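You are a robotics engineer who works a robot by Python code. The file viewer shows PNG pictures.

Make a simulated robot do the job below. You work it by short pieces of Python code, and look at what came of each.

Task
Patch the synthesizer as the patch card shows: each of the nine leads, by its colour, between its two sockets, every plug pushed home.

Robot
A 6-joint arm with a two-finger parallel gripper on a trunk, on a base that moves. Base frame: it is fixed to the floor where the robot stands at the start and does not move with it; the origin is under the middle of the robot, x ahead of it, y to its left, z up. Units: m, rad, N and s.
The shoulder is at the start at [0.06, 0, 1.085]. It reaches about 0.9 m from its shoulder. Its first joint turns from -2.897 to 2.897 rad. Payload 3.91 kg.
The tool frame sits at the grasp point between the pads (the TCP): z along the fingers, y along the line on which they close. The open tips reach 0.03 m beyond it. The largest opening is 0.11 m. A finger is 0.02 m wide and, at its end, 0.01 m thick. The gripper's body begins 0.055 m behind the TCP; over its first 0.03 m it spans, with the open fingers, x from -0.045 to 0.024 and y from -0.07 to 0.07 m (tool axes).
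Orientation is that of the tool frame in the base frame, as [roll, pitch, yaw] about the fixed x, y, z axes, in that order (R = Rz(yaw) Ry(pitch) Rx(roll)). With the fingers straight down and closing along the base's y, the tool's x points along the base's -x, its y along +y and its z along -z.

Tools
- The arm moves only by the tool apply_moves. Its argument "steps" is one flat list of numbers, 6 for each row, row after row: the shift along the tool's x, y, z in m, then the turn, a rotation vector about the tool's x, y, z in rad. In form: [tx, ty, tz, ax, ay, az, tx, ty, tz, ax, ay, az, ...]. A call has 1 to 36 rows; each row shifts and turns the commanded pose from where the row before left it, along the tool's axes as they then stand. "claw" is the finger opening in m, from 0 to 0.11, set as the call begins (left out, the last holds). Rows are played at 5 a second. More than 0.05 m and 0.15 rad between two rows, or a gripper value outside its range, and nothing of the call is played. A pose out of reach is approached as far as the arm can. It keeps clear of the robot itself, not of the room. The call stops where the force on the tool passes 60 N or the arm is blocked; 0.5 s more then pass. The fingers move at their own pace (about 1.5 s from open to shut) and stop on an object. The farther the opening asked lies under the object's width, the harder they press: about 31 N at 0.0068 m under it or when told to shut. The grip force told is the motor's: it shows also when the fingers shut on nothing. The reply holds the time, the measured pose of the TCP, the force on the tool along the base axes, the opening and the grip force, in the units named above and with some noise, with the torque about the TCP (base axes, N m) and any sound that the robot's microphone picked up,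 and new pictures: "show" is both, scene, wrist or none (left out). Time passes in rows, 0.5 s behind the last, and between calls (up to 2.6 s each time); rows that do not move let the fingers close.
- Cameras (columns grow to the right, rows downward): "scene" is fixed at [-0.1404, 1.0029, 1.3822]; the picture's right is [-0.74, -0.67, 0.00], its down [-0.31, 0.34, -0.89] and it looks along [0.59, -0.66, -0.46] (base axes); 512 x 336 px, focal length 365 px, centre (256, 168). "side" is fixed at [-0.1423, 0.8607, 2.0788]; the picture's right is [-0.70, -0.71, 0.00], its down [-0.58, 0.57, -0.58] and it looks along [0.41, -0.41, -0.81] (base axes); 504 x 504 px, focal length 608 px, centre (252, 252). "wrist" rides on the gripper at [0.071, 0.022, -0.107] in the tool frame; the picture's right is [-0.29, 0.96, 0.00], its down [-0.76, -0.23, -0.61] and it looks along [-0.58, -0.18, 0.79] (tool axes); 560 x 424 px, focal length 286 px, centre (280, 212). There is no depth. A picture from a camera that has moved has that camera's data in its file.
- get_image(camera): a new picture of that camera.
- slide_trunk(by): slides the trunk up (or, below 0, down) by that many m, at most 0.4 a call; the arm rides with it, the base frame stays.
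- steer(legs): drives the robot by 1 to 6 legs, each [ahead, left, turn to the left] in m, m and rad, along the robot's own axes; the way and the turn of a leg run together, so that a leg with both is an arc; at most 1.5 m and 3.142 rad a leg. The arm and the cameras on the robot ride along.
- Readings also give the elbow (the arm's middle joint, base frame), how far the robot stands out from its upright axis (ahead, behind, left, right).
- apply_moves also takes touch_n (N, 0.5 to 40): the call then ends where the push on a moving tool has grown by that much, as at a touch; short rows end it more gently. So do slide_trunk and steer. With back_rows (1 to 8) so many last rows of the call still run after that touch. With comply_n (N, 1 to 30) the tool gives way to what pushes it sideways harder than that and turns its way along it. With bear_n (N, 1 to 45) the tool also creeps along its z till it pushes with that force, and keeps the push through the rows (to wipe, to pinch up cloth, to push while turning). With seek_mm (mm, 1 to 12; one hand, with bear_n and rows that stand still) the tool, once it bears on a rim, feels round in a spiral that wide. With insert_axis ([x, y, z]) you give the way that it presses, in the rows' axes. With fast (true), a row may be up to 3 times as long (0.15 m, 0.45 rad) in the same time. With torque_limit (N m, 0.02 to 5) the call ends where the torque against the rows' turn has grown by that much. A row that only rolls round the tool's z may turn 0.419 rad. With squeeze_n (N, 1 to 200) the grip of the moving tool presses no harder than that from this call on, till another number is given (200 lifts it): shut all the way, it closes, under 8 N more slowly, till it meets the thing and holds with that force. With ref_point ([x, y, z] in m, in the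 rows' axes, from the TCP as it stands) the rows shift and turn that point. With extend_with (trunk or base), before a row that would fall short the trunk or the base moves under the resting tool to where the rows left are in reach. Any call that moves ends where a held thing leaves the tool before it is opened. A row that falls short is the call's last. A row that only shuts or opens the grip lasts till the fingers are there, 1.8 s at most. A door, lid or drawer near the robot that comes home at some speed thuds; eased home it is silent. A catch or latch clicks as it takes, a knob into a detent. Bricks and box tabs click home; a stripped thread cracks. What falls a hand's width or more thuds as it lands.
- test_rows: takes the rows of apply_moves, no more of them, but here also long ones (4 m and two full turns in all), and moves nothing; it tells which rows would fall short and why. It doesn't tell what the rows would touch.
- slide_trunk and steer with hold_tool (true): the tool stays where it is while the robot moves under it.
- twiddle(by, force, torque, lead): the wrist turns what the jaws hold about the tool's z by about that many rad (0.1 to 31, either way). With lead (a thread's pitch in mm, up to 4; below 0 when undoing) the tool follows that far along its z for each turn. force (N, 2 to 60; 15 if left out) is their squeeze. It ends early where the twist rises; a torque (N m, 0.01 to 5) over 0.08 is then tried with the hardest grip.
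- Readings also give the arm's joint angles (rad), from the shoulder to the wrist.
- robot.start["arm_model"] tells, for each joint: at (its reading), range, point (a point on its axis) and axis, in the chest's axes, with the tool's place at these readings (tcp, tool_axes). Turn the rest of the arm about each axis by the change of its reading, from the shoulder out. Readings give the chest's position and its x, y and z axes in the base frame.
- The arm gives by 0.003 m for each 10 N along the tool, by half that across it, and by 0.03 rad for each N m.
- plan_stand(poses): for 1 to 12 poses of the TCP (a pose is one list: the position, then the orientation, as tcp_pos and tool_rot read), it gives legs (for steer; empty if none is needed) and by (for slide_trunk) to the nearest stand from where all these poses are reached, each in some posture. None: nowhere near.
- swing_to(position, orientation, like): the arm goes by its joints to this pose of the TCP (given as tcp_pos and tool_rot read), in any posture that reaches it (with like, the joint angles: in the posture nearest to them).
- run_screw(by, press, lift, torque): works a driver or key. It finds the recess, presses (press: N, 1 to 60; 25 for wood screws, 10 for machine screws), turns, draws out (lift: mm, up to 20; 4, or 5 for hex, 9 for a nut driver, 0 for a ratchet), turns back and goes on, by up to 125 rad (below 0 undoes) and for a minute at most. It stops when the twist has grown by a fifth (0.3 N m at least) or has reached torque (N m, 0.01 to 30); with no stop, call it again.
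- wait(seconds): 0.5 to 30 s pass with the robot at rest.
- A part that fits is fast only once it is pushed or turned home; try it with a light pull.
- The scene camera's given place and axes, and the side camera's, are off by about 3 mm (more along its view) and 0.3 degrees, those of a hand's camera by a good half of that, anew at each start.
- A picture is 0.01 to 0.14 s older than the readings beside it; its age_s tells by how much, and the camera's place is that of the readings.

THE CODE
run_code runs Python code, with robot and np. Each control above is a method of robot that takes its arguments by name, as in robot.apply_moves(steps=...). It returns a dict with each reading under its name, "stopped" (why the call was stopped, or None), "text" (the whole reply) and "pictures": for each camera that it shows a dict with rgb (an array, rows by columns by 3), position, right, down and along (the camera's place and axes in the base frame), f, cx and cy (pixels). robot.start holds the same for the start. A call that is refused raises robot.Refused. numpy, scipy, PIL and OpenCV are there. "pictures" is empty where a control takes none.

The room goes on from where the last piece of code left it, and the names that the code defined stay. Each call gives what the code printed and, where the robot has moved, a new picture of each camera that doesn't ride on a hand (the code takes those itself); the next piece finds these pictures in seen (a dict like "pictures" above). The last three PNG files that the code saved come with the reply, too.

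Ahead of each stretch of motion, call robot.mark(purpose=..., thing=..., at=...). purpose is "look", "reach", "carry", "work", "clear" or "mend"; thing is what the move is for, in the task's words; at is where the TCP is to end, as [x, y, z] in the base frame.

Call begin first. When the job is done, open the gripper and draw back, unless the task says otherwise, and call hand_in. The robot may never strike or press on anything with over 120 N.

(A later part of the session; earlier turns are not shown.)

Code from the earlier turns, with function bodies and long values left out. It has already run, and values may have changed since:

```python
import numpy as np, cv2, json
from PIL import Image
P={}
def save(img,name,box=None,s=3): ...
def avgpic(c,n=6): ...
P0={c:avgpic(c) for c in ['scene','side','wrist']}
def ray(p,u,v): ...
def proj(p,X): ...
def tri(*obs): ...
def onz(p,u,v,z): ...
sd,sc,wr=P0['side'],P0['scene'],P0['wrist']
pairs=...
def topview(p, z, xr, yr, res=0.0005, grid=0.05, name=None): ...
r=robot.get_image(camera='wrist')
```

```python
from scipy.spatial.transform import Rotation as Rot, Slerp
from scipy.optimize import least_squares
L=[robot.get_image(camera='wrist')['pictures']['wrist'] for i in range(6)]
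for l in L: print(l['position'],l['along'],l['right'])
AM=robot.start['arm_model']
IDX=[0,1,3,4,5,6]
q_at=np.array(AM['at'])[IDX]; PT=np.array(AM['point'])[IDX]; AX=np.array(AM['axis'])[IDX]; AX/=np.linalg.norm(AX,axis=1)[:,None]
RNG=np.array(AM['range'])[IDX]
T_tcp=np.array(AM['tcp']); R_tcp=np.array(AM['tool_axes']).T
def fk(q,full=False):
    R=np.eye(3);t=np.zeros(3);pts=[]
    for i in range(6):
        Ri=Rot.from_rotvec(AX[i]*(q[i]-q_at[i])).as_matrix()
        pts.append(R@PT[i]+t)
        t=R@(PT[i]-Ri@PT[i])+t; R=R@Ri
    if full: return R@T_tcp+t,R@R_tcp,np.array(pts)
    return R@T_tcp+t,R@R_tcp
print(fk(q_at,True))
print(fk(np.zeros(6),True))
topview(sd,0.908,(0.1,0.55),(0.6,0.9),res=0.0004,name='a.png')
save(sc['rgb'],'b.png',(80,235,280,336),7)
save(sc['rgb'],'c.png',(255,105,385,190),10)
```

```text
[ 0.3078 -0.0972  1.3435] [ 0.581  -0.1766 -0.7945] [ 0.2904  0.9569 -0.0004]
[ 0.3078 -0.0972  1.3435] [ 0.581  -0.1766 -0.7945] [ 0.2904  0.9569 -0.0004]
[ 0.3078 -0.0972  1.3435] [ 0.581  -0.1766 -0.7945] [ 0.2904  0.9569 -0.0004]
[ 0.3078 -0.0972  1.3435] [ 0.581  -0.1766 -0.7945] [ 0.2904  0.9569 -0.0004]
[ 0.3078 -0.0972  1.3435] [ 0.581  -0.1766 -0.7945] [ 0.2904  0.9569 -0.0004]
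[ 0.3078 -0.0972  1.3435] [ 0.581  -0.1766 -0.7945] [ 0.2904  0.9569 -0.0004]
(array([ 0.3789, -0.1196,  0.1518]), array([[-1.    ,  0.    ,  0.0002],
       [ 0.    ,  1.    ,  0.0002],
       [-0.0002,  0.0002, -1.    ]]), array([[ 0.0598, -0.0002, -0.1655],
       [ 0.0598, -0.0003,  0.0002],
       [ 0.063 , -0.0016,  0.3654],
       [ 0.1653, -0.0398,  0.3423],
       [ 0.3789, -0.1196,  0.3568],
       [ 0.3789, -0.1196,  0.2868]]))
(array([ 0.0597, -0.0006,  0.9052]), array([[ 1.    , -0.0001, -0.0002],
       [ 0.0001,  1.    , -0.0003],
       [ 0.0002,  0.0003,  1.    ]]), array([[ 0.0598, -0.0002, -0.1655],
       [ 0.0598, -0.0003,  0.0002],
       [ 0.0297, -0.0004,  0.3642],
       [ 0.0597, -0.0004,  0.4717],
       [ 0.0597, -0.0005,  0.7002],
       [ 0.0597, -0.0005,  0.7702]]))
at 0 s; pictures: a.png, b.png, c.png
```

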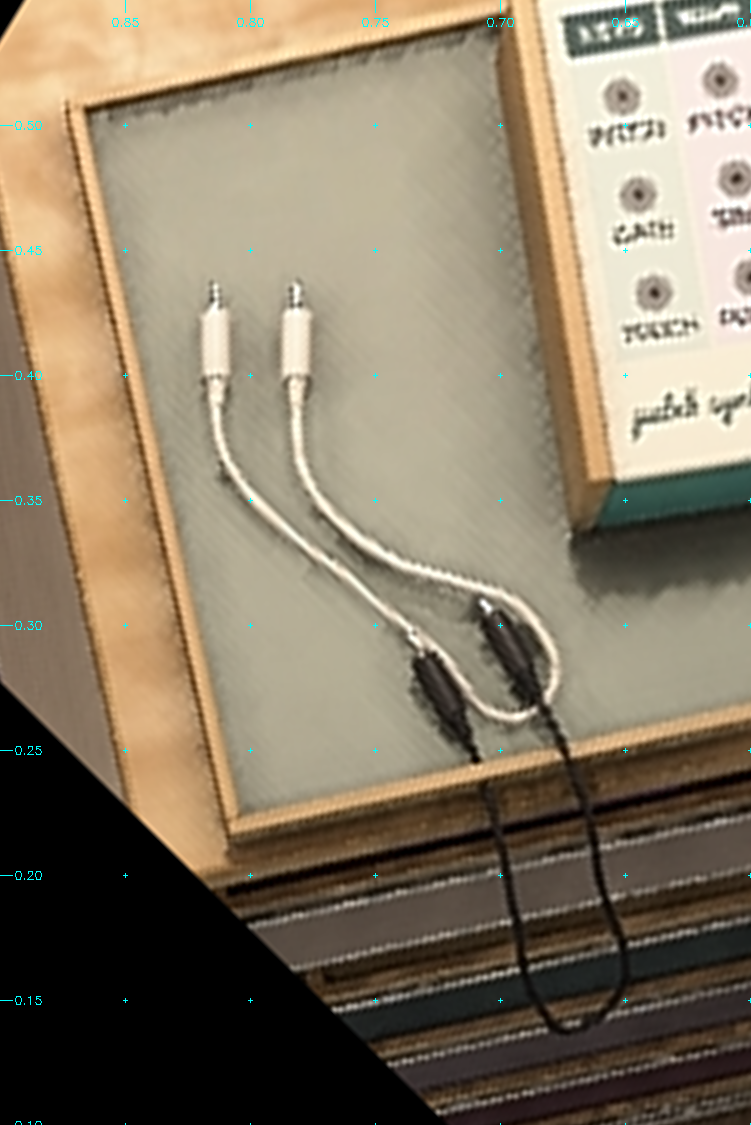

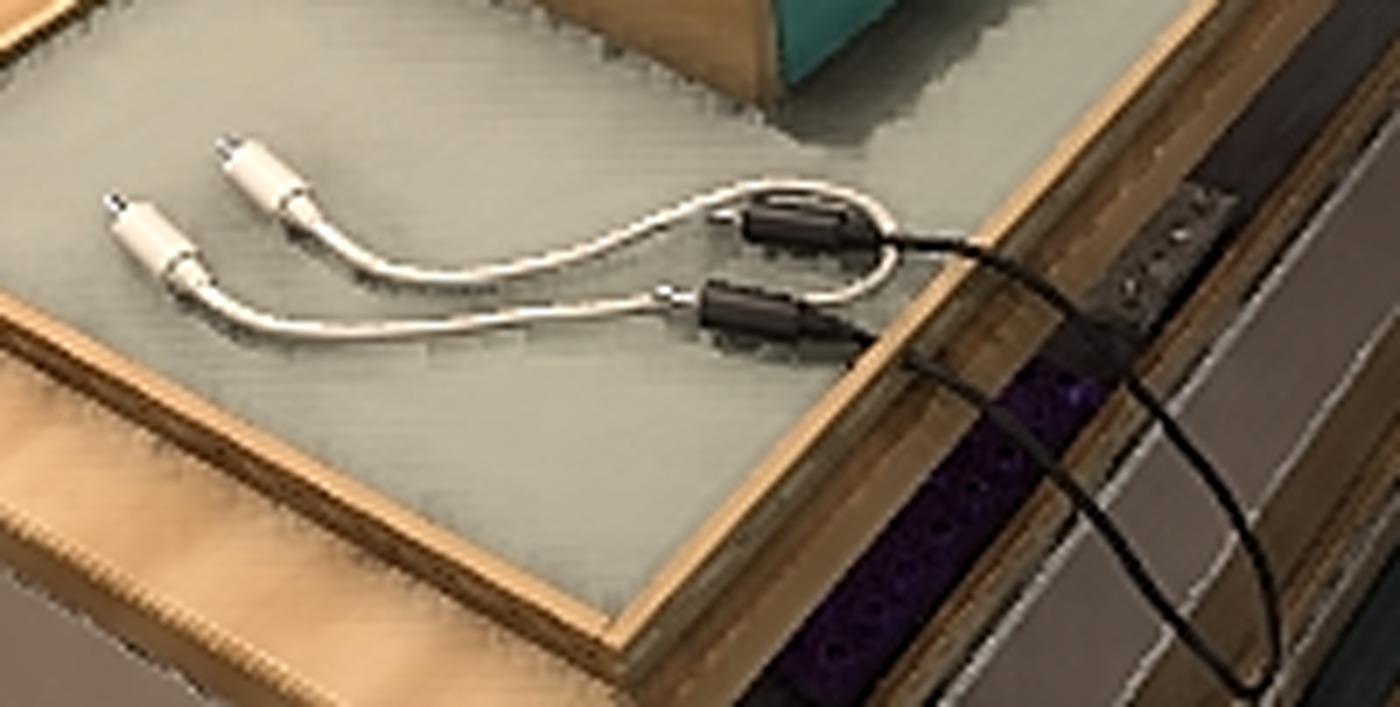

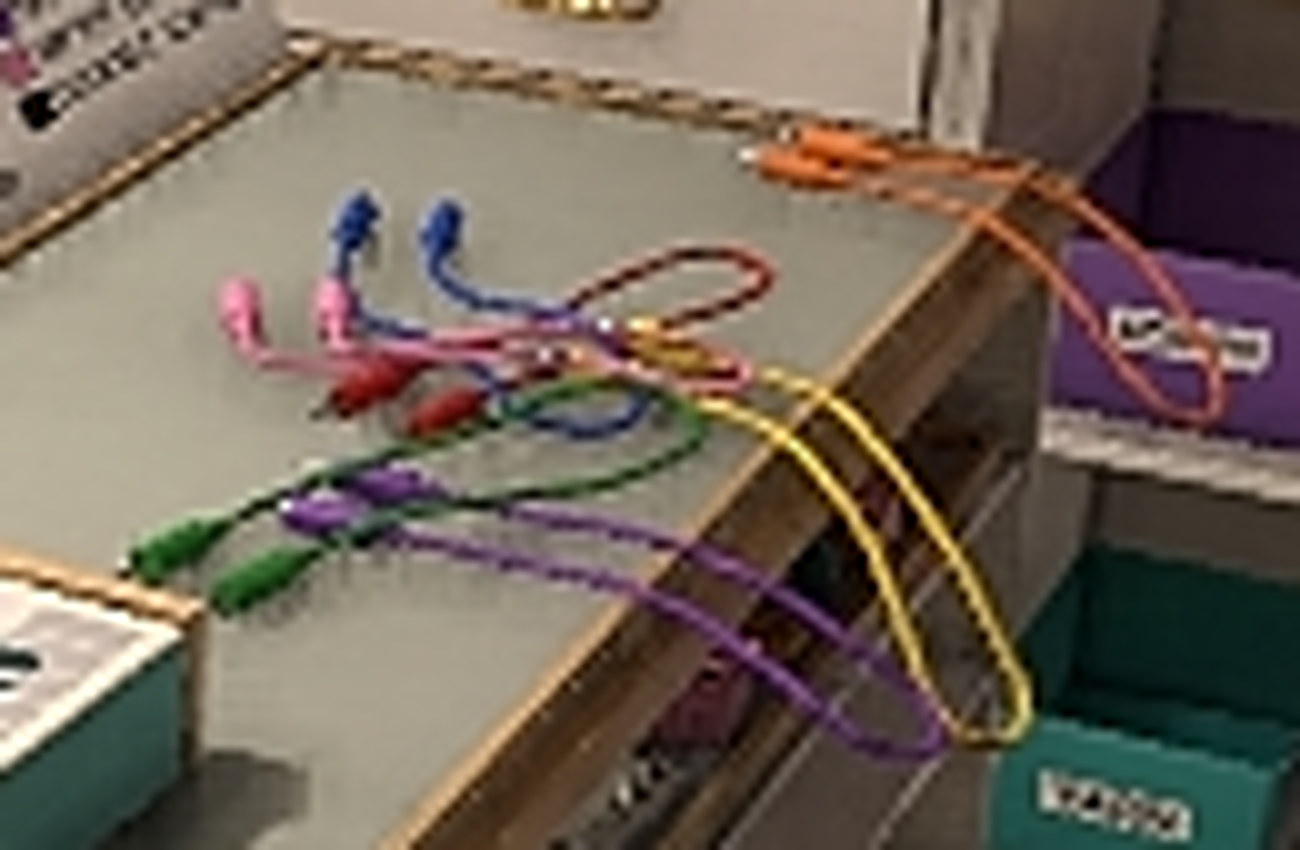

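```python
W=lambda u,v:(wr,310+u/6,v/6)
S=lambda u,v:(sd,230+u/7,120+v/7)
C=lambda u,v:(sc,255+u/10,105+v/10)
obs={'yel_o':[W(472,506),S(650,498),C(665,345)],'red_n':[W(925,453),S(428,625),C(445,412)],'red_f':[W(910,594),S(362,575),C(365,390)],
'pur_r':[W(1180,323),S(345,728),C(382,483)],'pur_l':[W(1344,236),S(297,787),C(325,512)],
'blu_n':[W(352,988),S(484,272),C(443,225)],'blu_f':[W(418,1055),S(402,255),C(357,220)],
'or_o':[(wr,521/2,322/2),S(895,127),C(835,145)],'or_i':[(wr,558/2,312/2),S(843,170),C(797,167)]}
for k,o in obs.items(): print(k,*tri(*o[:2]),*tri(*o),*tri(*o[1:]))
# socket detection
def refine(p,uv,r=2.2,it=4):
    g=p['rgb'].astype(float).mean(2)
    u,v=uv
    for _ in range(it):
        x0,y0=int(u)-6,int(v)-6
        sub=g[y0:y0+13,x0:x0+13]; yy,xx=np.mgrid[y0:y0+13,x0:x0+13]+0.5
        w=np.exp(-((xx-u)**2+(yy-v)**2)/(2*r*r))*np.clip(np.percentile(sub,70)-sub,0,None)**2
        u=(w*xx).sum()/w.sum(); v=(w*yy).sum()/w.sum()
    return u,v
def grid(par,r,c):
    x0,y0,z0,th,pr,pc=par
    n=np.array([np.cos(th),np.sin(th),0]);u=np.array([-np.sin(th),np.cos(th),0])
    return np.array([x0,y0,z0])-n*pr*(r-1)-u*pc*(c-3.5)
par=[0.4705,0.520,0.949,0.16,0.0385,0.0385]
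SD={}
for r_ in range(3):
    for c_ in range(8):
        SD[r_,c_]=refine(sd,proj(sd,grid(par,r_,c_)),r=1.5)
f=least_squares(lambda x:np.concatenate([proj(sd,grid([x[0],x[1],0.949,x[2],x[3],x[4]],*k))-SD[k] for k in SD]),[0.47,0.52,0.16,0.0385,0.0385])
print(f.x,np.std(f.fun))
```

```text
yel_o [0.4508 0.0191 0.9195] [0.003, 0.003] [0.4512 0.0182 0.9127] [0.0023, 0.0061, 0.0049] [0.4597 0.0051 0.9024] [0.0035, 0.0035]
red_n [0.4682 0.1188 0.9189] [0.0018, 0.0018] [0.4681 0.1186 0.9151] [0.0015, 0.0038, 0.0036] [0.474  0.1104 0.9078] [0.0023, 0.0023]
red_f [0.5008 0.1183 0.9181] [0.0018, 0.0018] [0.5008 0.118  0.9137] [0.0018, 0.0042, 0.0044] [0.5078 0.1084 0.9051] [0.0026, 0.0026]
pur_r [0.4575 0.1716 0.9168] [0.0022, 0.0022] [0.4563 0.1711 0.913 ] [0.0017, 0.005, 0.0055] [0.4626 0.1622 0.9045] [0.0041, 0.0041]
pur_l [0.4501 0.2023 0.9175] [0.003, 0.003] [0.4503 0.2027 0.9145] [0.0023, 0.0043, 0.0024] [0.4567 0.1957 0.9078] [0.0019, 0.0019]
blu_n [ 0.5703 -0.0215  0.9177] [0.0028, 0.0028] [ 0.5713 -0.0227  0.9123] [0.0021, 0.0051, 0.0042] [ 0.5798 -0.0346  0.9035] [0.0028, 0.0028]
blu_f [ 0.5978 -0.0058  0.9176] [0.003, 0.003] [ 0.5987 -0.007   0.9122] [0.0023, 0.0055, 0.0048] [ 0.6083 -0.0199  0.9024] [0.0031, 0.0031]
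or_o [ 0.5113 -0.1918  0.9178] [0.0026, 0.0026] [ 0.5129 -0.1956  0.9099] [0.0021, 0.0052, 0.0044] [ 0.5192 -0.207   0.903 ] [0.0036, 0.0036]
or_i [ 0.5112 -0.1599  0.9174] [0.0021, 0.0021] [ 0.5115 -0.1631  0.9107] [0.0021, 0.0051, 0.0056] [ 0.5172 -0.1741  0.9036] [0.0044, 0.0044]
[0.4723 0.5198 0.1618 0.0384 0.0384] 0.026678933668608244
at 0 s; pictures: none, as the robot has not moved
```

```python
Rz=lambda a:Rot.from_rotvec([0,0,a]).as_matrix()
Ry=lambda a:Rot.from_rotvec([0,a,0]).as_matrix()
Rx=lambda a:Rot.from_rotvec([a,0,0]).as_matrix()
wrap=lambda a:(a+np.pi)%(2*np.pi)-np.pi
L1=np.hypot(.03,.364);L2=np.hypot(.03,.336);A1=-np.arctan2(.03,.364);A2=np.arctan2(.03,.336)
def ik(p,R,stand,qprev=None):
    # stand=(x,y,z chest,heading)
    Rb=Rz(stand[3]); pl=Rb.T@(np.asarray(p)-np.array(stand[:3])); Rl=Rb.T@R
    w=pl-0.205*Rl[:,2]-np.array([0.0598,0,0])
    q1=-np.arctan2(w[1],w[0]); r=np.hypot(w[0],w[1]); D=np.hypot(r,w[2])
    c=(D*D-L1*L1-L2*L2)/(2*L1*L2)
    if abs(c)>1: return None
    e=np.arccos(c); a=np.arctan2(r,w[2])-np.arctan2(L2*np.sin(e),L1+L2*np.cos(e))
    q2=a-A1; q4=a+e-A2-q2
    M=(Rz(-q1)@Ry(q2+q4)).T@Rl
    q6=np.arccos(np.clip(M[2,2],-1,1)); q5=np.arctan2(M[1,2],M[0,2]); q7=np.arctan2(M[2,1],-M[2,0])
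    sols=[np.array([q1,q2,q4,q5,q6,q7]),np.array([q1,q2,q4,wrap(q5+np.pi),-q6,wrap(q7+np.pi)])]
    if qprev is None: return sols
    for s in sols:
        s[3]=qprev[3]+wrap(s[3]-qprev[3]); s[5]=qprev[5]+wrap(s[5]-qprev[5])
    return min(sols,key=lambda s:np.abs(s-qprev).sum())
def R_from(t,h,beta):
    """tool axes for a plug whose tip points along t; the hand stands off the plug's axis toward h by beta; camera on that side"""
    t=np.asarray(t,float);t=t/np.linalg.norm(t);h=np.asarray(h,float);h=h-t*(h@t);h/=np.linalg.norm(h)
    z=t*np.cos(beta)-h*np.sin(beta); x=t*np.sin(beta)+h*np.cos(beta)
    return np.stack([x,np.cross(z,x),z],1)
UP=np.array([0,0,1.]);BETA=np.radians(38)
dirv=lambda deg:np.array([np.cos(np.radians(deg)),np.sin(np.radians(deg)),0])
print(ik([0.3802,-0.1191,1.2363],Rot.from_euler('xyz',[3.141,0,-3.141]).as_matrix(),(0,0,1.085,0)))
picks={'black':((0.27,0.723),24),'white':((0.409,0.782),0),'orange':((0.511,-0.16),0),'pink':((0.577,0.083),-52),'green':((0.44,0.25),90),'blue':((0.598,-0.006),-60),'purple':((0.45,0.2),8),'yellow':((0.451,0.019),0),'red':((0.468,0.119),90)}
for uu,zz in [(0.2,1.085),(0.2,0.85),(0.2,0.75),(0.3,0.8)]:
    st=(-0.227*uu,0.974*uu,zz,0.227); print('--',st)
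    for k,(xy,a) in picks.items():
        R=R_from(dirv(a),UP,BETA); s=ik(np.array([*xy,0.917])-0.022*R[:,2],R,st); print(k,None if s is None else np.round(s[0],2))
    for rc in [(0,0),(2,0),(0,7),(2,7)]:
        R=R_from(-UP,dirv(189),BETA); s=ik(grid(par,*rc)+[0,0,.02]-0.022*R[:,2],R,st); print(rc,None if s is None else np.round(s[0],2))
```

```text
[array([ 0.3562,  0.0949,  1.4132,  0.0006,  1.6337, -0.3568]), array([ 0.3562,  0.0949,  1.4132, -3.141 , -1.6337,  2.7848])]
-- (-0.0454, 0.1948, 1.085, 0.227)
black [-1.13  0.89  1.57 -1.53  0.69 -0.92]
white [-0.98  1.21  0.84 -1.06  1.01 -1.36]
orange [1.08 0.95 1.44 1.49 0.64 1.05]
pink [ 0.19  0.89  1.56 -1.52  0.69 -0.93]
green [0.54 0.89 1.58 0.92 1.23 0.68]
blue [ 0.35  0.97  1.39 -1.41  0.69 -1.09]
purple [0.35 0.67 2.2  2.79 0.65 0.11]
yellow [0.86 0.72 2.02 2.21 0.62 0.41]
red [0.76 1.02 1.27 0.75 1.47 0.71]
(0, 0) [-0.68  0.89  1.18 -0.73  0.68  1.23]
(2, 0) [-0.79  0.78  1.41 -0.85  0.67  1.46]
(0, 7) [-0.18  0.62  1.7  -0.73  0.23  0.91]
(2, 7) [-0.23  0.48  1.95 -1.2   0.2   1.44]
-- (-0.0454, 0.1948, 0.85, 0.227)
black [-1.13  0.48  1.4  -0.96  0.89 -1.71]
white [-0.98  0.95  0.63 -0.88  1.29 -1.8 ]
orange [1.08 0.57 1.26 0.91 0.85 1.82]
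pink [ 0.19  0.48  1.39 -0.96  0.89 -1.71]
green [0.54 0.47 1.41 0.85 1.61 1.14]
blue [ 0.35  0.6   1.22 -0.92  0.92 -1.78]
purple [ 0.35 -0.02  1.98  0.64  0.35  2.36]
yellow [0.86 0.14 1.82 0.97 0.6  1.85]
red [0.76 0.68 1.09 0.78 1.84 1.07]
(0, 0) [-0.68  0.69  0.8  -0.47  1.18  0.83]
(2, 0) [-0.79  0.52  1.06 -0.53  1.15  0.97]
(0, 7) [-0.18  0.3   1.35 -0.2   0.85  0.33]
(2, 7) [-0.23  0.1   1.58 -0.25  0.83  0.41]
-- (-0.0454, 0.1948, 0.75, 0.227)
black [-1.13  0.41  1.19 -0.81  1.07 -1.97]
white [-0.98  0.98  0.27 -0.83  1.5  -2.05]
orange [1.08 0.51 1.05 0.76 1.04 2.07]
pink [ 0.19  0.41  1.18 -0.81  1.07 -1.97]
green [0.54 0.4  1.2  0.88 1.79 1.35]
blue [ 0.35  0.54  1.   -0.79  1.1  -2.03]
purple [ 0.35 -0.11  1.75  0.35  0.65  2.69]
yellow [0.86 0.05 1.6  0.69 0.81 2.2 ]
red [0.76 0.63 0.86 0.86 2.03 1.29]
(0, 0) [-0.68  0.75  0.39 -0.43  1.49  0.67]
(2, 0) [-0.79  0.54  0.73 -0.49  1.42  0.82]
(0, 7) [-0.18  0.3   1.06 -0.17  1.14  0.27]
(2, 7) [-0.23  0.09  1.3  -0.21  1.12  0.33]
-- (-0.0681, 0.29219999999999996, 0.8, 0.227)
black [-1.02  0.2   1.6  -0.88  0.85 -1.88]
white [-0.88  0.66  0.97 -0.87  1.17 -1.82]
orange [1.16 0.8  0.73 0.79 1.11 2.02]
pink [ 0.4   0.52  1.18 -0.78  0.85 -2.05]
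green [0.71 0.58 1.09 0.82 1.88 1.18]
blue [ 0.52  0.69  0.93 -0.74  0.93 -2.12]
purple [0.66 0.06 1.75 0.77 0.66 2.11]
yellow [1.02 0.3  1.48 0.86 0.84 1.92]
red [0.88 0.89 0.58 0.84 2.14 1.22]
(0, 0) [-0.52  0.51  0.93 -0.38  1.16  0.64]
(2, 0) [-0.62  0.33  1.17 -0.45  1.14  0.77]
(0, 7) [ 0.07  0.27  1.24 -0.    0.97  0.01]
(2, 7) [ 0.06  0.06  1.47 -0.    0.95  0.01]
at 0 s; pictures: none, as the robot has not moved
```

```python
LOG=[]
def unit(v): v=np.asarray(v,float); return v/np.linalg.norm(v)
def camR(p):
    M=np.stack([p['right'],p['down'],p['along']],1); return Rot.from_matrix(M).as_matrix()
def rec(r,show=True):
    global LAST
    LAST=r
    w=robot.get_image(camera='wrist')['pictures']['wrist']
    LOG.append(dict(r={k:v for k,v in r.items() if k not in('pictures',)},w=w))
    if show:
        print('t',r['time_s'],'tcp',r['tcp_pos'],'F',r['contact_force'],'M',r['moment'],'w',r['width'],'ff',r['finger_force'],'q',r['joint angles'],'stop',r['stopped'])
        ex=[l for l in r['text'].split('\n') if l.split(':')[0] not in('time_s','tcp_pos','tool_rot','contact_force','moment','width','finger_force','joint angles','elbow','trunk travel left (down, up)','robot x, y, heading','stands out','chest position','chest axes')]
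        if ex: print('  >>',ex)
    return r
LOG.append(dict(r={k:v for k,v in robot.start.items() if k!='pictures'},w=wr))
robot.mark(purpose='reach',thing='black lead',at=[0.32,0.13,1.236])
r=rec(robot.steer(legs=[[-0.06,0.25,0]]))
print(r['text'])
for l in LOG:
    Rt=Rot.from_euler('xyz',l['r']['tool_rot']).as_matrix(); print(Rt.T@(l['w']['position']-np.array(l['r']['tcp_pos'])),(Rt.T@camR(l['w'])).T.ravel())
P1={c:avgpic(c) for c in ['wrist']}
save(P1['wrist']['rgb'],'a.png',s=2.5)
```

```text
t 2.2 tcp [0.3157, 0.1454, 1.2369] F [0.0, 0.0, -0.5] M [0.04, -0.01, -0.01] w 0.1098 ff 0.2 q [0.358, 0.091, 0.0, 1.415, 0.0, 1.635, -0.358] stop None
time_s: 2.2
tcp_pos: [0.3157, 0.1454, 1.2369]
tool_rot: [-3.141, -0.001, -3.139]
contact_force: [0.0, 0.0, -0.5]
moment: [0.04, -0.01, -0.01]
width: 0.1098
finger_force: 0.2
joint angles: [0.358, 0.091, 0.0, 1.415, 0.0, 1.635, -0.358]
elbow: [-0.0013, 0.2619, 1.4503]
trunk travel left (down, up): [-0.525, 0.065]
robot x, y, heading: [-0.0604, 0.2623, 0.006]
stands out: [0.429, 0.296, 0.296, 0.296]
chest position: [-0.0628, 0.2642, 1.085]
chest axes: [[1.0, 0.003, -0.0002], [-0.003, 1.0, -0.0003], [0.0002, 0.0003, 1.0]]
[ 0.0724  0.022  -0.1072] [-0.291   0.9567  0.0009 -0.7602 -0.2306 -0.6074 -0.5809 -0.1774  0.7944]
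[ 0.0704  0.022  -0.1067] [-0.2906  0.9568 -0.0018 -0.7588 -0.2316 -0.6087 -0.5828 -0.1755  0.7934]
at 2 s; pictures: scene, side, a.png
```

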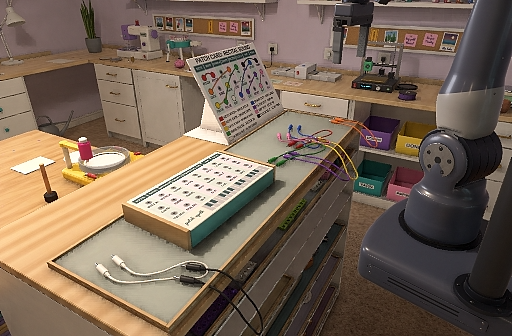

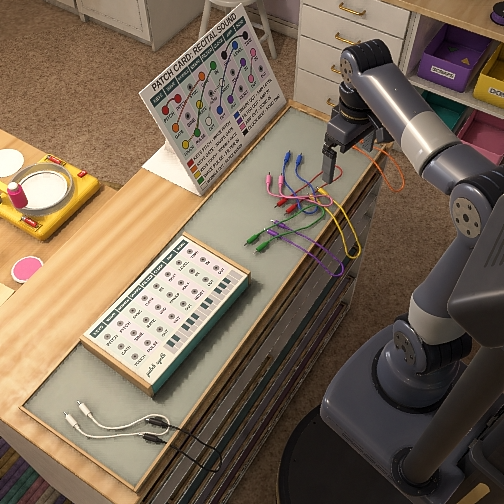

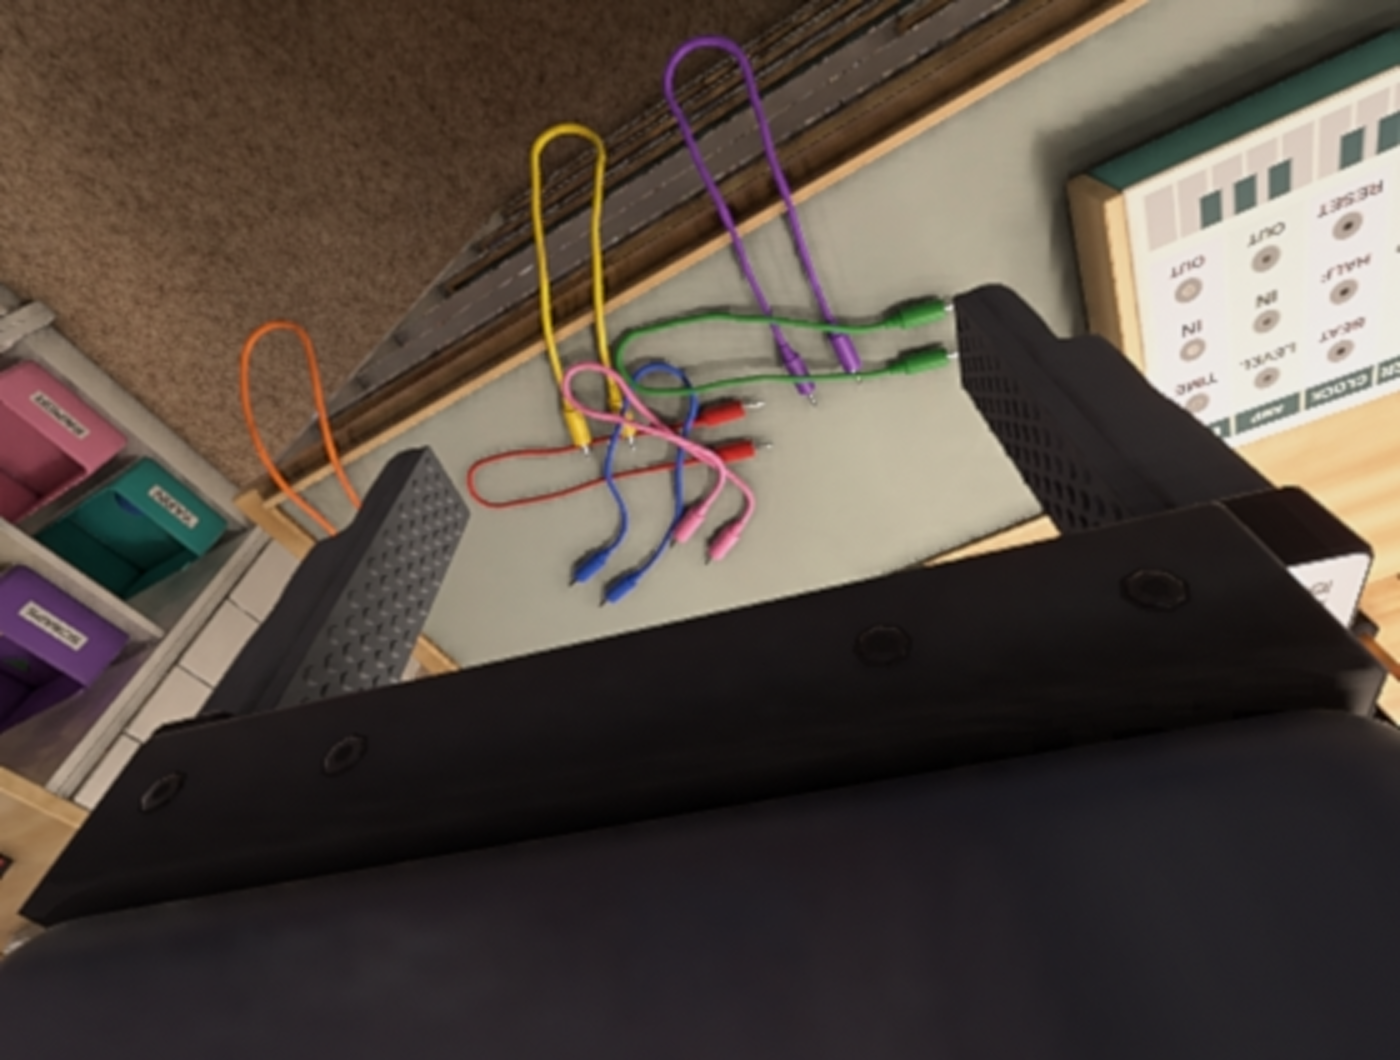

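```python
from scipy.interpolate import PchipInterpolator, CubicSpline
from scipy.ndimage import gaussian_filter1d
def mount():
    ts=[];Rs=[]
    for l in LOG:
        Rt=Rot.from_euler('xyz',l['r']['tool_rot']).as_matrix(); Rs.append(Rt.T@camR(l['w'])); ts.append(Rt.T@(l['w']['position']-np.array(l['r']['tcp_pos'])))
    return np.mean(ts,0),Rot.from_matrix(np.array(Rs)).mean().as_matrix()
MT,MR=mount()
def pose(w=None):
    w=w or LOG[-1]['w']; R=camR(w)@MR.T; return w['position']-R@MT,R
def stand():
    r=LAST; c=r['chest position']; a=r['chest axes'][0]; return (c[0],c[1],c[2],np.arctan2(a[1],a[0]))
def qnow(): return np.array(LAST['joint angles'])[IDX]
def fkw(q,st):
    R=Rz(-q[0]); w=np.array([0.0598,0,0])+R@(Ry(q[1])@np.array([-.03,0,.364])+Ry(q[1]+q[2])@np.array([.03,0,.336]))
    R=R@Ry(q[1]+q[2])@Rz(q[3])@Ry(q[4])@Rz(q[5]); Rb=Rz(st[3])
    return np.array(st[:3])+Rb@(w+0.205*R[:,2]),Rb@R
def dense(keys,n=40,smooth=0.0):
    Pp=[];Q=[]
    for (p0,R0),(p1,R1) in zip(keys[:-1],keys[1:]):
        rv=Rot.from_matrix(R0.T@R1).as_rotvec()
        m=max(2,int(np.ceil(max(np.linalg.norm(p1-p0)/0.002,np.linalg.norm(rv)/0.006))))
        for s in np.arange(m)/m: Pp.append(p0+(p1-p0)*s); Q.append(Rot.from_matrix(R0@Rot.from_rotvec(rv*s).as_matrix()).as_quat())
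    Pp.append(keys[-1][0]);Q.append(Rot.from_matrix(keys[-1][1]).as_quat())
    Pp=np.array(Pp);Q=np.array(Q)
    for i in range(1,len(Q)):
        if Q[i]@Q[i-1]<0: Q[i]*=-1
    if smooth>0:
        def sm(A):
            k=len(A)-1; E=np.concatenate([2*A[0]-A[k:0:-1],A,2*A[-1]-A[-2::-1]]); return gaussian_filter1d(E,min(smooth,k/4.5),axis=0)[k:2*k+1]
        Pp=sm(Pp);Q=sm(Q)
    return Pp,Rot.from_quat(Q)
def resample(Pp,RR,v=0.04,w=0.13,ease=True):
    d=np.maximum(np.linalg.norm(np.diff(Pp,axis=0),axis=1)/v,(RR[:-1].inv()*RR[1:]).magnitude()/w)+1e-9
    s=np.concatenate([[0],np.cumsum(d)]); Tt=s[-1]
    n=max(1,int(np.ceil(Tt+(1.3 if ease and Tt>1 else 0)))); wt=np.ones(n)
    if ease and n>=3: wt[0]=0.5; wt[-1]=0.35; 
    if ease and n>=6: wt[-2]=0.85
    ss=np.concatenate([[0],np.cumsum(wt)])/wt.sum()*Tt; ss[-1]=Tt
    Po=np.stack([np.interp(ss,s,Pp[:,i]) for i in range(3)],1); Ro=Slerp(s,RR)(ss).as_matrix()
    return list(zip(Po,Ro))
def torows(path):
    rows=[]
    for (p0,R0),(p1,R1) in zip(path[:-1],path[1:]): rows.append(np.concatenate([R0.T@(p1-p0),Rot.from_matrix(R0.T@R1).as_rotvec()]))
    return np.array(rows)
def check(path,st=None,q=None,verbose=True):
    st=st or stand(); q=qnow() if q is None else q; Qs=[q]
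    for p,R in path[1:]:
        q=ik(p,R,st,q)
        if q is None: print('OUT OF REACH',p); return None
        Qs.append(q)
    Qs=np.array(Qs); ok=((Qs>RNG[:,0]+0.03)&(Qs<RNG[:,1]-0.03)).all()
    if verbose: print('rows',len(path)-1,'ok',ok,'qend',np.round(Qs[-1],2),'min|q6| %.2f'%np.abs(Qs[:,4]).min(),'maxstep',np.round(np.abs(np.diff(Qs,axis=0)).max(0),2))
    return Qs if ok else None
def plan(keys,smooth=12,v=0.04,w=0.13,ease=True):
    return resample(*dense([pose()]+[(np.array(p,float),R) for p,R in keys],smooth=smooth),v=v,w=w,ease=ease)
def go(path,tail=0,head=0,**kw):
    assert check(path) is not None
    rows=torows(path)
    rows=np.concatenate([np.zeros((head,6)),rows,np.zeros((tail,6))])
    for i in range(0,len(rows),36):
        r=rec(robot.apply_moves(steps=[float(x) for x in rows[i:i+36].ravel()],**kw))
        if r['stopped']: return r
    p,R=pose(); print('  err mm',np.round((p-path[-1][0])*1000,1),'rot',np.round(Rot.from_matrix(R@path[-1][1].T).as_rotvec(),3))
    return r
def Rdown(az):
    x=dirv(az);z=-UP;return np.stack([x,np.cross(z,x),z],1)
def fakecam(p,R):
    Rc=R@MR; return dict(position=p+R@MT,right=Rc[:,0],down=Rc[:,1],along=Rc[:,2],f=285.7,cx=280.,cy=212.)
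Rb=R_from(dirv(24),UP,BETA); pb=np.array([0.27,0.723,0.917+0.235+0.05])-0.022*Rb[:,2]
mid=(np.array([0.40,0.44,1.18]),Rdown(275))
print(proj(fakecam(*mid),np.array([grid(par,*k) for k in [(0,0),(2,0),(0,7),(2,7)]])))
pa=plan([mid]);Qs=check(pa)
pb_=resample(*dense([mid,(pb,Rb)]));check(pb_,q=Qs[-1])
robot.mark(purpose='reach',thing='black lead',at=[float(x) for x in mid[0]])
r=go(pa,claw=0.022)
P2=avgpic('wrist'); save(P2['rgb'],'a.png',s=2.5)
```

```text
[[254.6344 236.0775]
 [300.5025 222.6588]
 [150.1541  59.4866]
 [214.4561  28.4704]]
rows 15 ok True qend [-0.41  0.38  1.25  0.    1.51 -1.25] min|q6| 1.51 maxstep [0.07 0.04 0.03 0.   0.01 0.08]
rows 18 ok True qend [-1.29  0.3   1.48 -0.88  0.9  -1.86] min|q6| 0.90 maxstep [0.07 0.02 0.03 0.06 0.04 0.05]
rows 15 ok True qend [-0.41  0.38  1.25  0.    1.51 -1.25] min|q6| 1.51 maxstep [0.07 0.04 0.03 0.   0.01 0.08]
t 5.6 tcp [0.3989, 0.4416, 1.1792] F [0.5, 0.1, 0.6] M [0.03, 0.03, -0.04] w 0.0216 ff 0.0 q [-0.412, 0.377, 0.0, 1.253, -0.005, 1.515, -1.243] stop None
  >> ["joints allow a turn about the tool's z of: [4.189, -1.745]"]
  err mm [-0.   2.4 -1. ] rot [-0.007  0.     0.003]
at 6 s; pictures: scene, side, a.png
```

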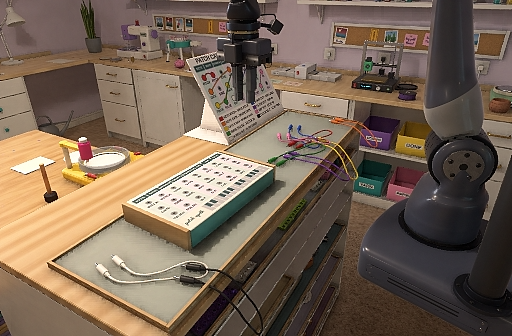

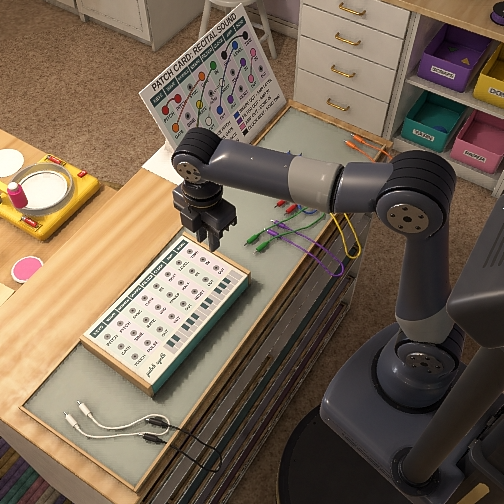

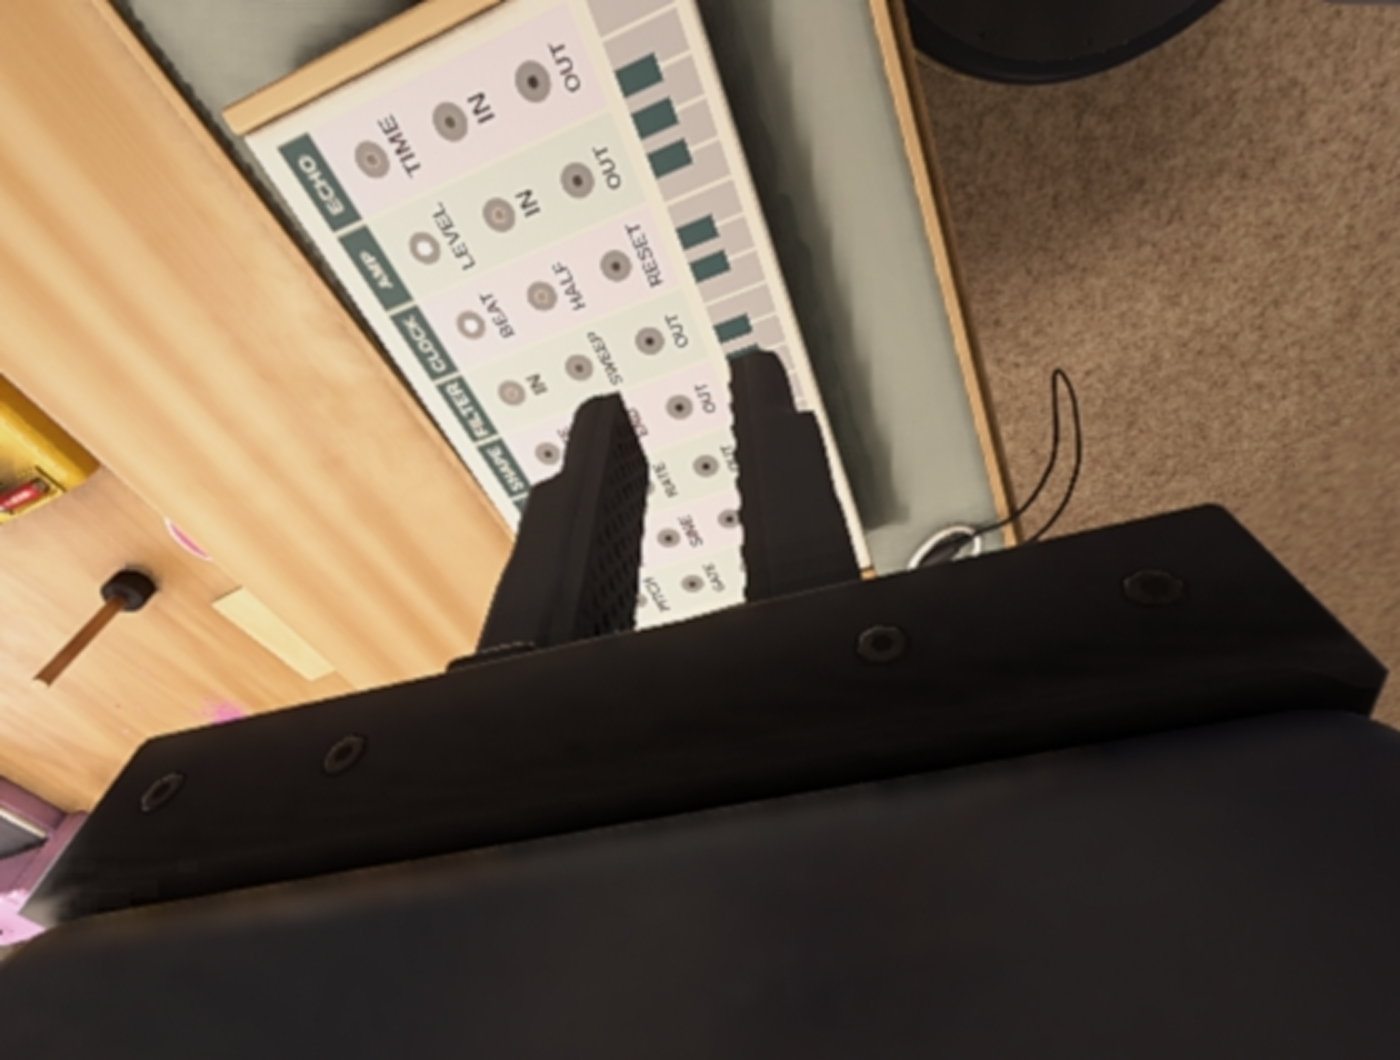

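```python
from scipy.ndimage import map_coordinates
from scipy.optimize import minimize
def samp(g,uv): return map_coordinates(g,[uv[...,1]-0.5,uv[...,0]-0.5],order=1,mode='nearest')
ang=np.linspace(0,2*np.pi,32,endpoint=False); CIR=np.stack([np.cos(ang),np.sin(ang),0*ang],1)
def findsock(p,X,rng=0.008):
    g=p['rgb'].astype(float).mean(2)
    def sc_(dx,dy):
        c=X+np.array([dx,dy,0])
        return np.mean([samp(g,proj(p,c+CIR*r)).mean() for r in (0.0075,0.0085)])-np.mean([samp(g,proj(p,c+CIR*r)).mean() for r in (0.0045,0.0055,0.0062)])
    gs=np.arange(-rng,rng+1e-6,0.001); best=max((sc_(a,b),a,b) for a in gs for b in gs)
    f=minimize(lambda x:-sc_(x[0]/1000,x[1]/1000),[best[1]*1000,best[2]*1000],method='Nelder-Mead',options=dict(xatol=0.01,fatol=0.001,initial_simplex=np.array([best[1]*1000,best[2]*1000])+np.array([[0,0],[.5,0],[0,.5]])))
    return proj(p,X+np.array([f.x[0]/1000,f.x[1]/1000,0])),-f.fun
par=[0.468,0.523,0.955,0.1618,0.0382,0.0382]
OBS=[] # (kind, pic, key, uv, sigma)
def addsocks(kind,p,keys,sig,rng=0.008):
    out=[]
    for k in keys:
        uv,s=findsock(p,grid(par,*k),rng); OBS.append((kind,p,k,uv,sig)); out.append((k,np.round(uv-proj(p,grid(par,*k)),1).tolist(),round(s)))
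    print(kind,out)
allk=[(r,c) for r in range(3) for c in range(8)]
addsocks('wrist',P2,[(r,c) for r in range(3) for c in range(4,8)]+[(0,3),(2,3),(2,2),(1,1),(1,0)],0.2)
addsocks('wrist',P1['wrist'],[(2,7),(1,7),(2,6),(1,6),(0,6),(2,5),(1,5),(0,5)],0.2)
addsocks('side',sd,allk,0.2,0.01)
addsocks('scene',sc,allk,0.25,0.012)
```

```text
wrist [((0, 4), [-2.1, 0.5], 48), ((0, 5), [-2.3, 0.6], 52), ((0, 6), [-2.5, 0.8], 53), ((0, 7), [-2.7, 0.9], 58), ((1, 4), [-2.2, 0.4], 52), ((1, 5), [-2.3, 0.5], 56), ((1, 6), [-2.6, 0.7], 55), ((1, 7), [-3.0, 0.7], 59), ((2, 4), [-2.3, 0.3], 54), ((2, 5), [-2.7, 0.3], 58), ((2, 6), [-2.9, 0.4], 56), ((2, 7), [-3.3, 0.6], 61), ((0, 3), [-2.3, 0.4], 44), ((2, 3), [-2.1, 0.1], 53), ((2, 2), [-1.9, 0.1], 49), ((1, 1), [-1.6, 0.2], 50), ((1, 0), [-1.5, 0.1], 47)]
wrist [((2, 7), [-0.1, -1.2], 46), ((1, 7), [-0.1, -1.2], 42), ((2, 6), [-0.1, -1.4], 44), ((1, 6), [-0.0, -1.4], 41), ((0, 6), [0.0, -1.3], 39), ((2, 5), [-0.2, -1.4], 47), ((1, 5), [-0.1, -1.4], 44), ((0, 5), [-0.0, -1.3], 41)]
side [((0, 0), [0.3, -0.6], 61), ((0, 1), [0.2, -0.7], 63), ((0, 2), [0.3, -0.7], 61), ((0, 3), [0.3, -0.5], 60), ((0, 4), [0.1, -0.4], 59), ((0, 5), [0.3, -0.4], 66), ((0, 6), [0.2, -0.7], 64), ((0, 7), [0.2, -0.6], 66), ((1, 0), [0.3, -0.7], 59), ((1, 1), [0.3, -0.7], 63), ((1, 2), [0.2, -0.7], 61), ((1, 3), [0.2, -0.5], 65), ((1, 4), [0.2, -0.7], 59), ((1, 5), [0.1, -0.7], 63), ((1, 6), [0.1, -0.3], 61), ((1, 7), [0.2, -0.6], 68), ((2, 0), [0.2, -0.6], 60), ((2, 1), [0.3, -0.7], 65), ((2, 2), [0.3, -0.7], 61), ((2, 3), [0.2, -0.6], 64), ((2, 4), [0.1, -0.6], 59), ((2, 5), [0.2, -0.6], 65), ((2, 6), [0.2, -0.6], 61), ((2, 7), [0.0, -0.6], 61)]
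scene [((0, 0), [2.0, 1.3], 56), ((0, 1), [1.6, 1.6], 56), ((0, 2), [1.8, 1.6], 57), ((0, 3), [1.7, 1.4], 58), ((0, 4), [1.6, 1.6], 59), ((0, 5), [1.6, 1.5], 58), ((0, 6), [1.5, 1.9], 57), ((0, 7), [1.5, 1.7], 51), ((1, 0), [1.8, 1.4], 54), ((1, 1), [1.8, 1.4], 55), ((1, 2), [1.7, 1.4], 57), ((1, 3), [1.6, 1.5], 58), ((1, 4), [1.4, 1.7], 59), ((1, 5), [1.2, 1.8], 65), ((1, 6), [1.3, 1.6], 58), ((1, 7), [1.2, 1.9], 60), ((2, 0), [1.6, 1.4], 57), ((2, 1), [1.6, 1.5], 56), ((2, 2), [1.4, 1.6], 59), ((2, 3), [1.4, 1.6], 60), ((2, 4), [1.4, 1.6], 62), ((2, 5), [1.2, 1.9], 62), ((2, 6), [1.1, 1.9], 62), ((2, 7), [1.3, 1.6], 60)]
at 6 s; pictures: none, as the robot has not moved
```

```python
W1=lambda u,v:(P1['wrist'],u/2.5,v/2.5)
obs['yel_o'].append(W1(578,430));obs['red_n'].append(W1(724,413));obs['red_f'].append(W1(736,453));obs['pur_r'].append(W1(799,374));obs['pur_l'].append(W1(845,353));obs['blu_n'].append(W1(590,566));obs['blu_f'].append(W1(623,587))
obs['pinkA']=[W1(725,540),S(268,412),C(238,305)];obs['pinkB']=[W1(688,523),S(357,418),C(332,303)]
obs['grn_n']=[W1(922,312),S(220,893),C(252,588)];obs['grn_f']=[W1(925,360),S(157,835),C(168,553)]
kindof=lambda p:{504:'side',512:'scene',560:'wrist'}[p['rgb'].shape[1]]
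COR={k:np.zeros(6) for k in ['side','scene','wrist']}
def fix(p,cor=None):
    if p.get('fixed'): return p
    c=(cor or COR)[kindof(p)]; R=camR(p); R2=R@Rot.from_rotvec(c[3:]).as_matrix()
    return dict(p,position=p['position']+R@c[:3],right=R2[:,0],down=R2[:,1],along=R2[:,2],fixed=True)
def bundle():
    global par,COR,PTS
    names=list(obs); X0=np.concatenate([tri(*obs[k])[0] for k in names])
    pics={}
    for o in OBS: pics[id(o[1])]=o[1]
    for k in names:
        for o in obs[k]: pics[id(o[0])]=o[0]
    def res(x):
        g=[*x[:5],x[4]]; cor={'side':x[5:11],'scene':x[11:17],'wrist':x[17:23]}; F={i:fix(p,cor) for i,p in pics.items()}
        out=[(proj(F[id(p)],grid(g,*k))-uv)/s for kind,p,k,uv,s in OBS]
        for i,k in enumerate(names):
            for p,u,v in obs[k]: out.append((proj(F[id(p)],x[23+3*i:26+3*i])-[u,v])/0.5)
        s=np.array([.003,.003,.005,.005,.005,.005]); out+=[cor['side']/s,cor['scene']/s,cor['wrist']/(s*.55)]
        return np.concatenate(out)
    f=least_squares(res,np.concatenate([par[:5],COR['side'],COR['scene'],COR['wrist'],X0]),x_scale=0.001,loss='soft_l1',f_scale=2)
    x=f.x; par=[*x[:5],x[4]]; COR={'side':x[5:11],'scene':x[11:17],'wrist':x[17:23]}; PTS={k:x[23+3*i:26+3*i] for i,k in enumerate(names)}
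    sdv=np.sqrt(np.diag(np.linalg.inv(f.jac.T@f.jac)))
    print('par',np.array(par),'sd',sdv[:5]); print({k:v for k,v in COR.items()}); print('wrist sd',sdv[17:23])
    rs=f.fun[:2*len(OBS)].reshape(-1,2)
    for i in pics:
        m=[j for j,o in enumerate(OBS) if id(o[1])==i]
        if m: print(kindof(pics[i]),len(m),'mean',np.round(rs[m].mean(0),2),'rms',np.round(rs[m].std(0),2))
bundle()
for k,v in PTS.items(): print(k,v)
C2=lambda u,v:(fix(sc),80+u/7,235+v/7)
save(sd['rgb'],'a.png',(55,390,185,455),10)
```

```text
par [0.4684 0.5229 0.9551 0.1589 0.038  0.038 ] sd [0.0006 0.0006 0.0023 0.0015 0.0001]
{'side': array([-0.0008, -0.0021,  0.0033, -0.0031,  0.0001,  0.004 ]), 'scene': array([-0.0012, -0.0028, -0.0034,  0.0018, -0.0024, -0.0005]), 'wrist': array([ 0.0028, -0.001 ,  0.0011, -0.002 , -0.0026,  0.0048])}
wrist sd [0.0007 0.0012 0.0016 0.0016 0.0014 0.0013]
wrist 17 mean [ 0.02 -0.02] rms [0.61 0.43]
wrist 8 mean [-0.06 -0.16] rms [0.3  0.24]
side 24 mean [-0.06 -0.09] rms [0.41 0.52]
scene 24 mean [-0.02 -0.03] rms [0.41 0.42]
yel_o [0.4515 0.021  0.9163]
red_n [0.469  0.1199 0.9177]
red_f [0.5017 0.1194 0.9167]
pur_r [0.458  0.1729 0.915 ]
pur_l [0.4512 0.2037 0.9161]
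blu_n [ 0.5706 -0.0198  0.9144]
blu_f [ 0.5984 -0.0039  0.9141]
or_o [ 0.5111 -0.1906  0.9141]
or_i [ 0.5107 -0.1586  0.9145]
pinkA [0.577  0.0893 0.9152]
pinkB [0.5527 0.0676 0.9154]
grn_n [0.4402 0.2537 0.9139]
grn_f [0.4725 0.2519 0.9141]
at 6 s; pictures: a.png
```

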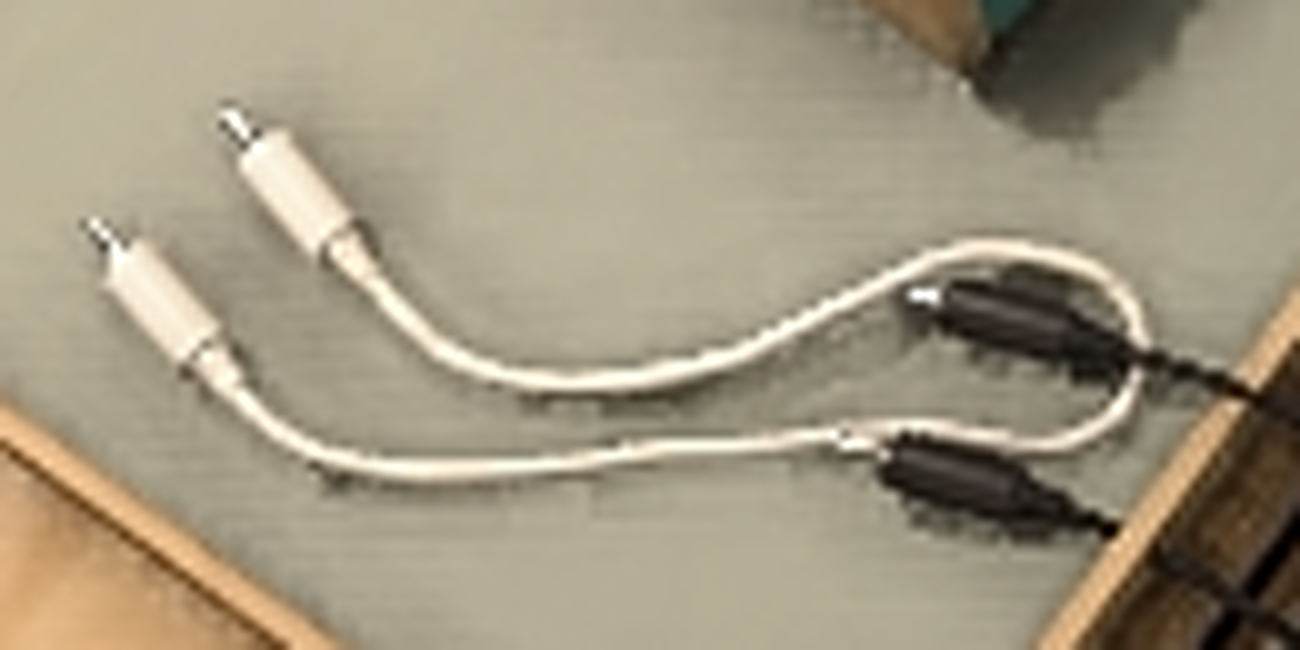

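```python
S2=lambda u,v:(fix(sd),55+u/10,390+v/10)
for k,(a,b) in {'b1':((995,318),(790,222)),'b2':((948,478),(752,309)),'b1tip':((908,293),(708,217)),'b2tip':((838,436),(655,293)),'w_l':((163,302),(152,240)),'w_r':((297,194),(265,178))}.items(): print(k,*tri(S2(*a),C2(*b)))
Rb=R_from(dirv(23),UP,BETA)
GP=np.array([-0.0061,0,0.0269])   # point of the plug's axis, 17 mm behind its shoulder, in the tool frame
pb=np.array([0.277,0.709,0.915+0.235+0.045])-0.02*dirv(23)-Rb@GP
robot.mark(purpose='reach',thing='black lead',at=[float(x) for x in pb-[0,0,0.235]])
r=go(plan([(pb,Rb)]))
P3=avgpic('wrist'); save(P3['rgb'],'a.png',s=2)
```

```text
b1 [0.2911 0.7008 0.9179] [0.001, 0.001]
b2 [0.2731 0.7275 0.9183] [0.0008, 0.0008]
b1tip [0.3097 0.7109 0.915 ] [0.0012, 0.0012]
b2tip [0.2963 0.7383 0.9164] [0.0008, 0.0008]
w_l [0.41   0.8149 0.9167] [0.0004, 0.0004]
w_r [0.409  0.7833 0.9175] [0.0003, 0.0003]
rows 17 ok True qend [-1.31  0.24  1.55 -0.9   0.92 -1.82] min|q6| 0.92 maxstep [0.07 0.03 0.03 0.06 0.04 0.05]
t 10.1 tcp [0.2427, 0.6921, 1.2191] F [0.3, -0.4, -0.7] M [-0.01, -0.01, 0.0] w 0.0216 ff 0.1 q [-1.306, 0.232, 0.0, 1.557, -0.899, 0.915, -1.82] stop None
  >> ["joints allow a turn about the tool's z of: [4.712, -1.047]"]
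  err mm [ 0.6 -0.3  1.4] rot [ 0.005 -0.001  0.002]
at 10 s; pictures: scene, side, a.png
```

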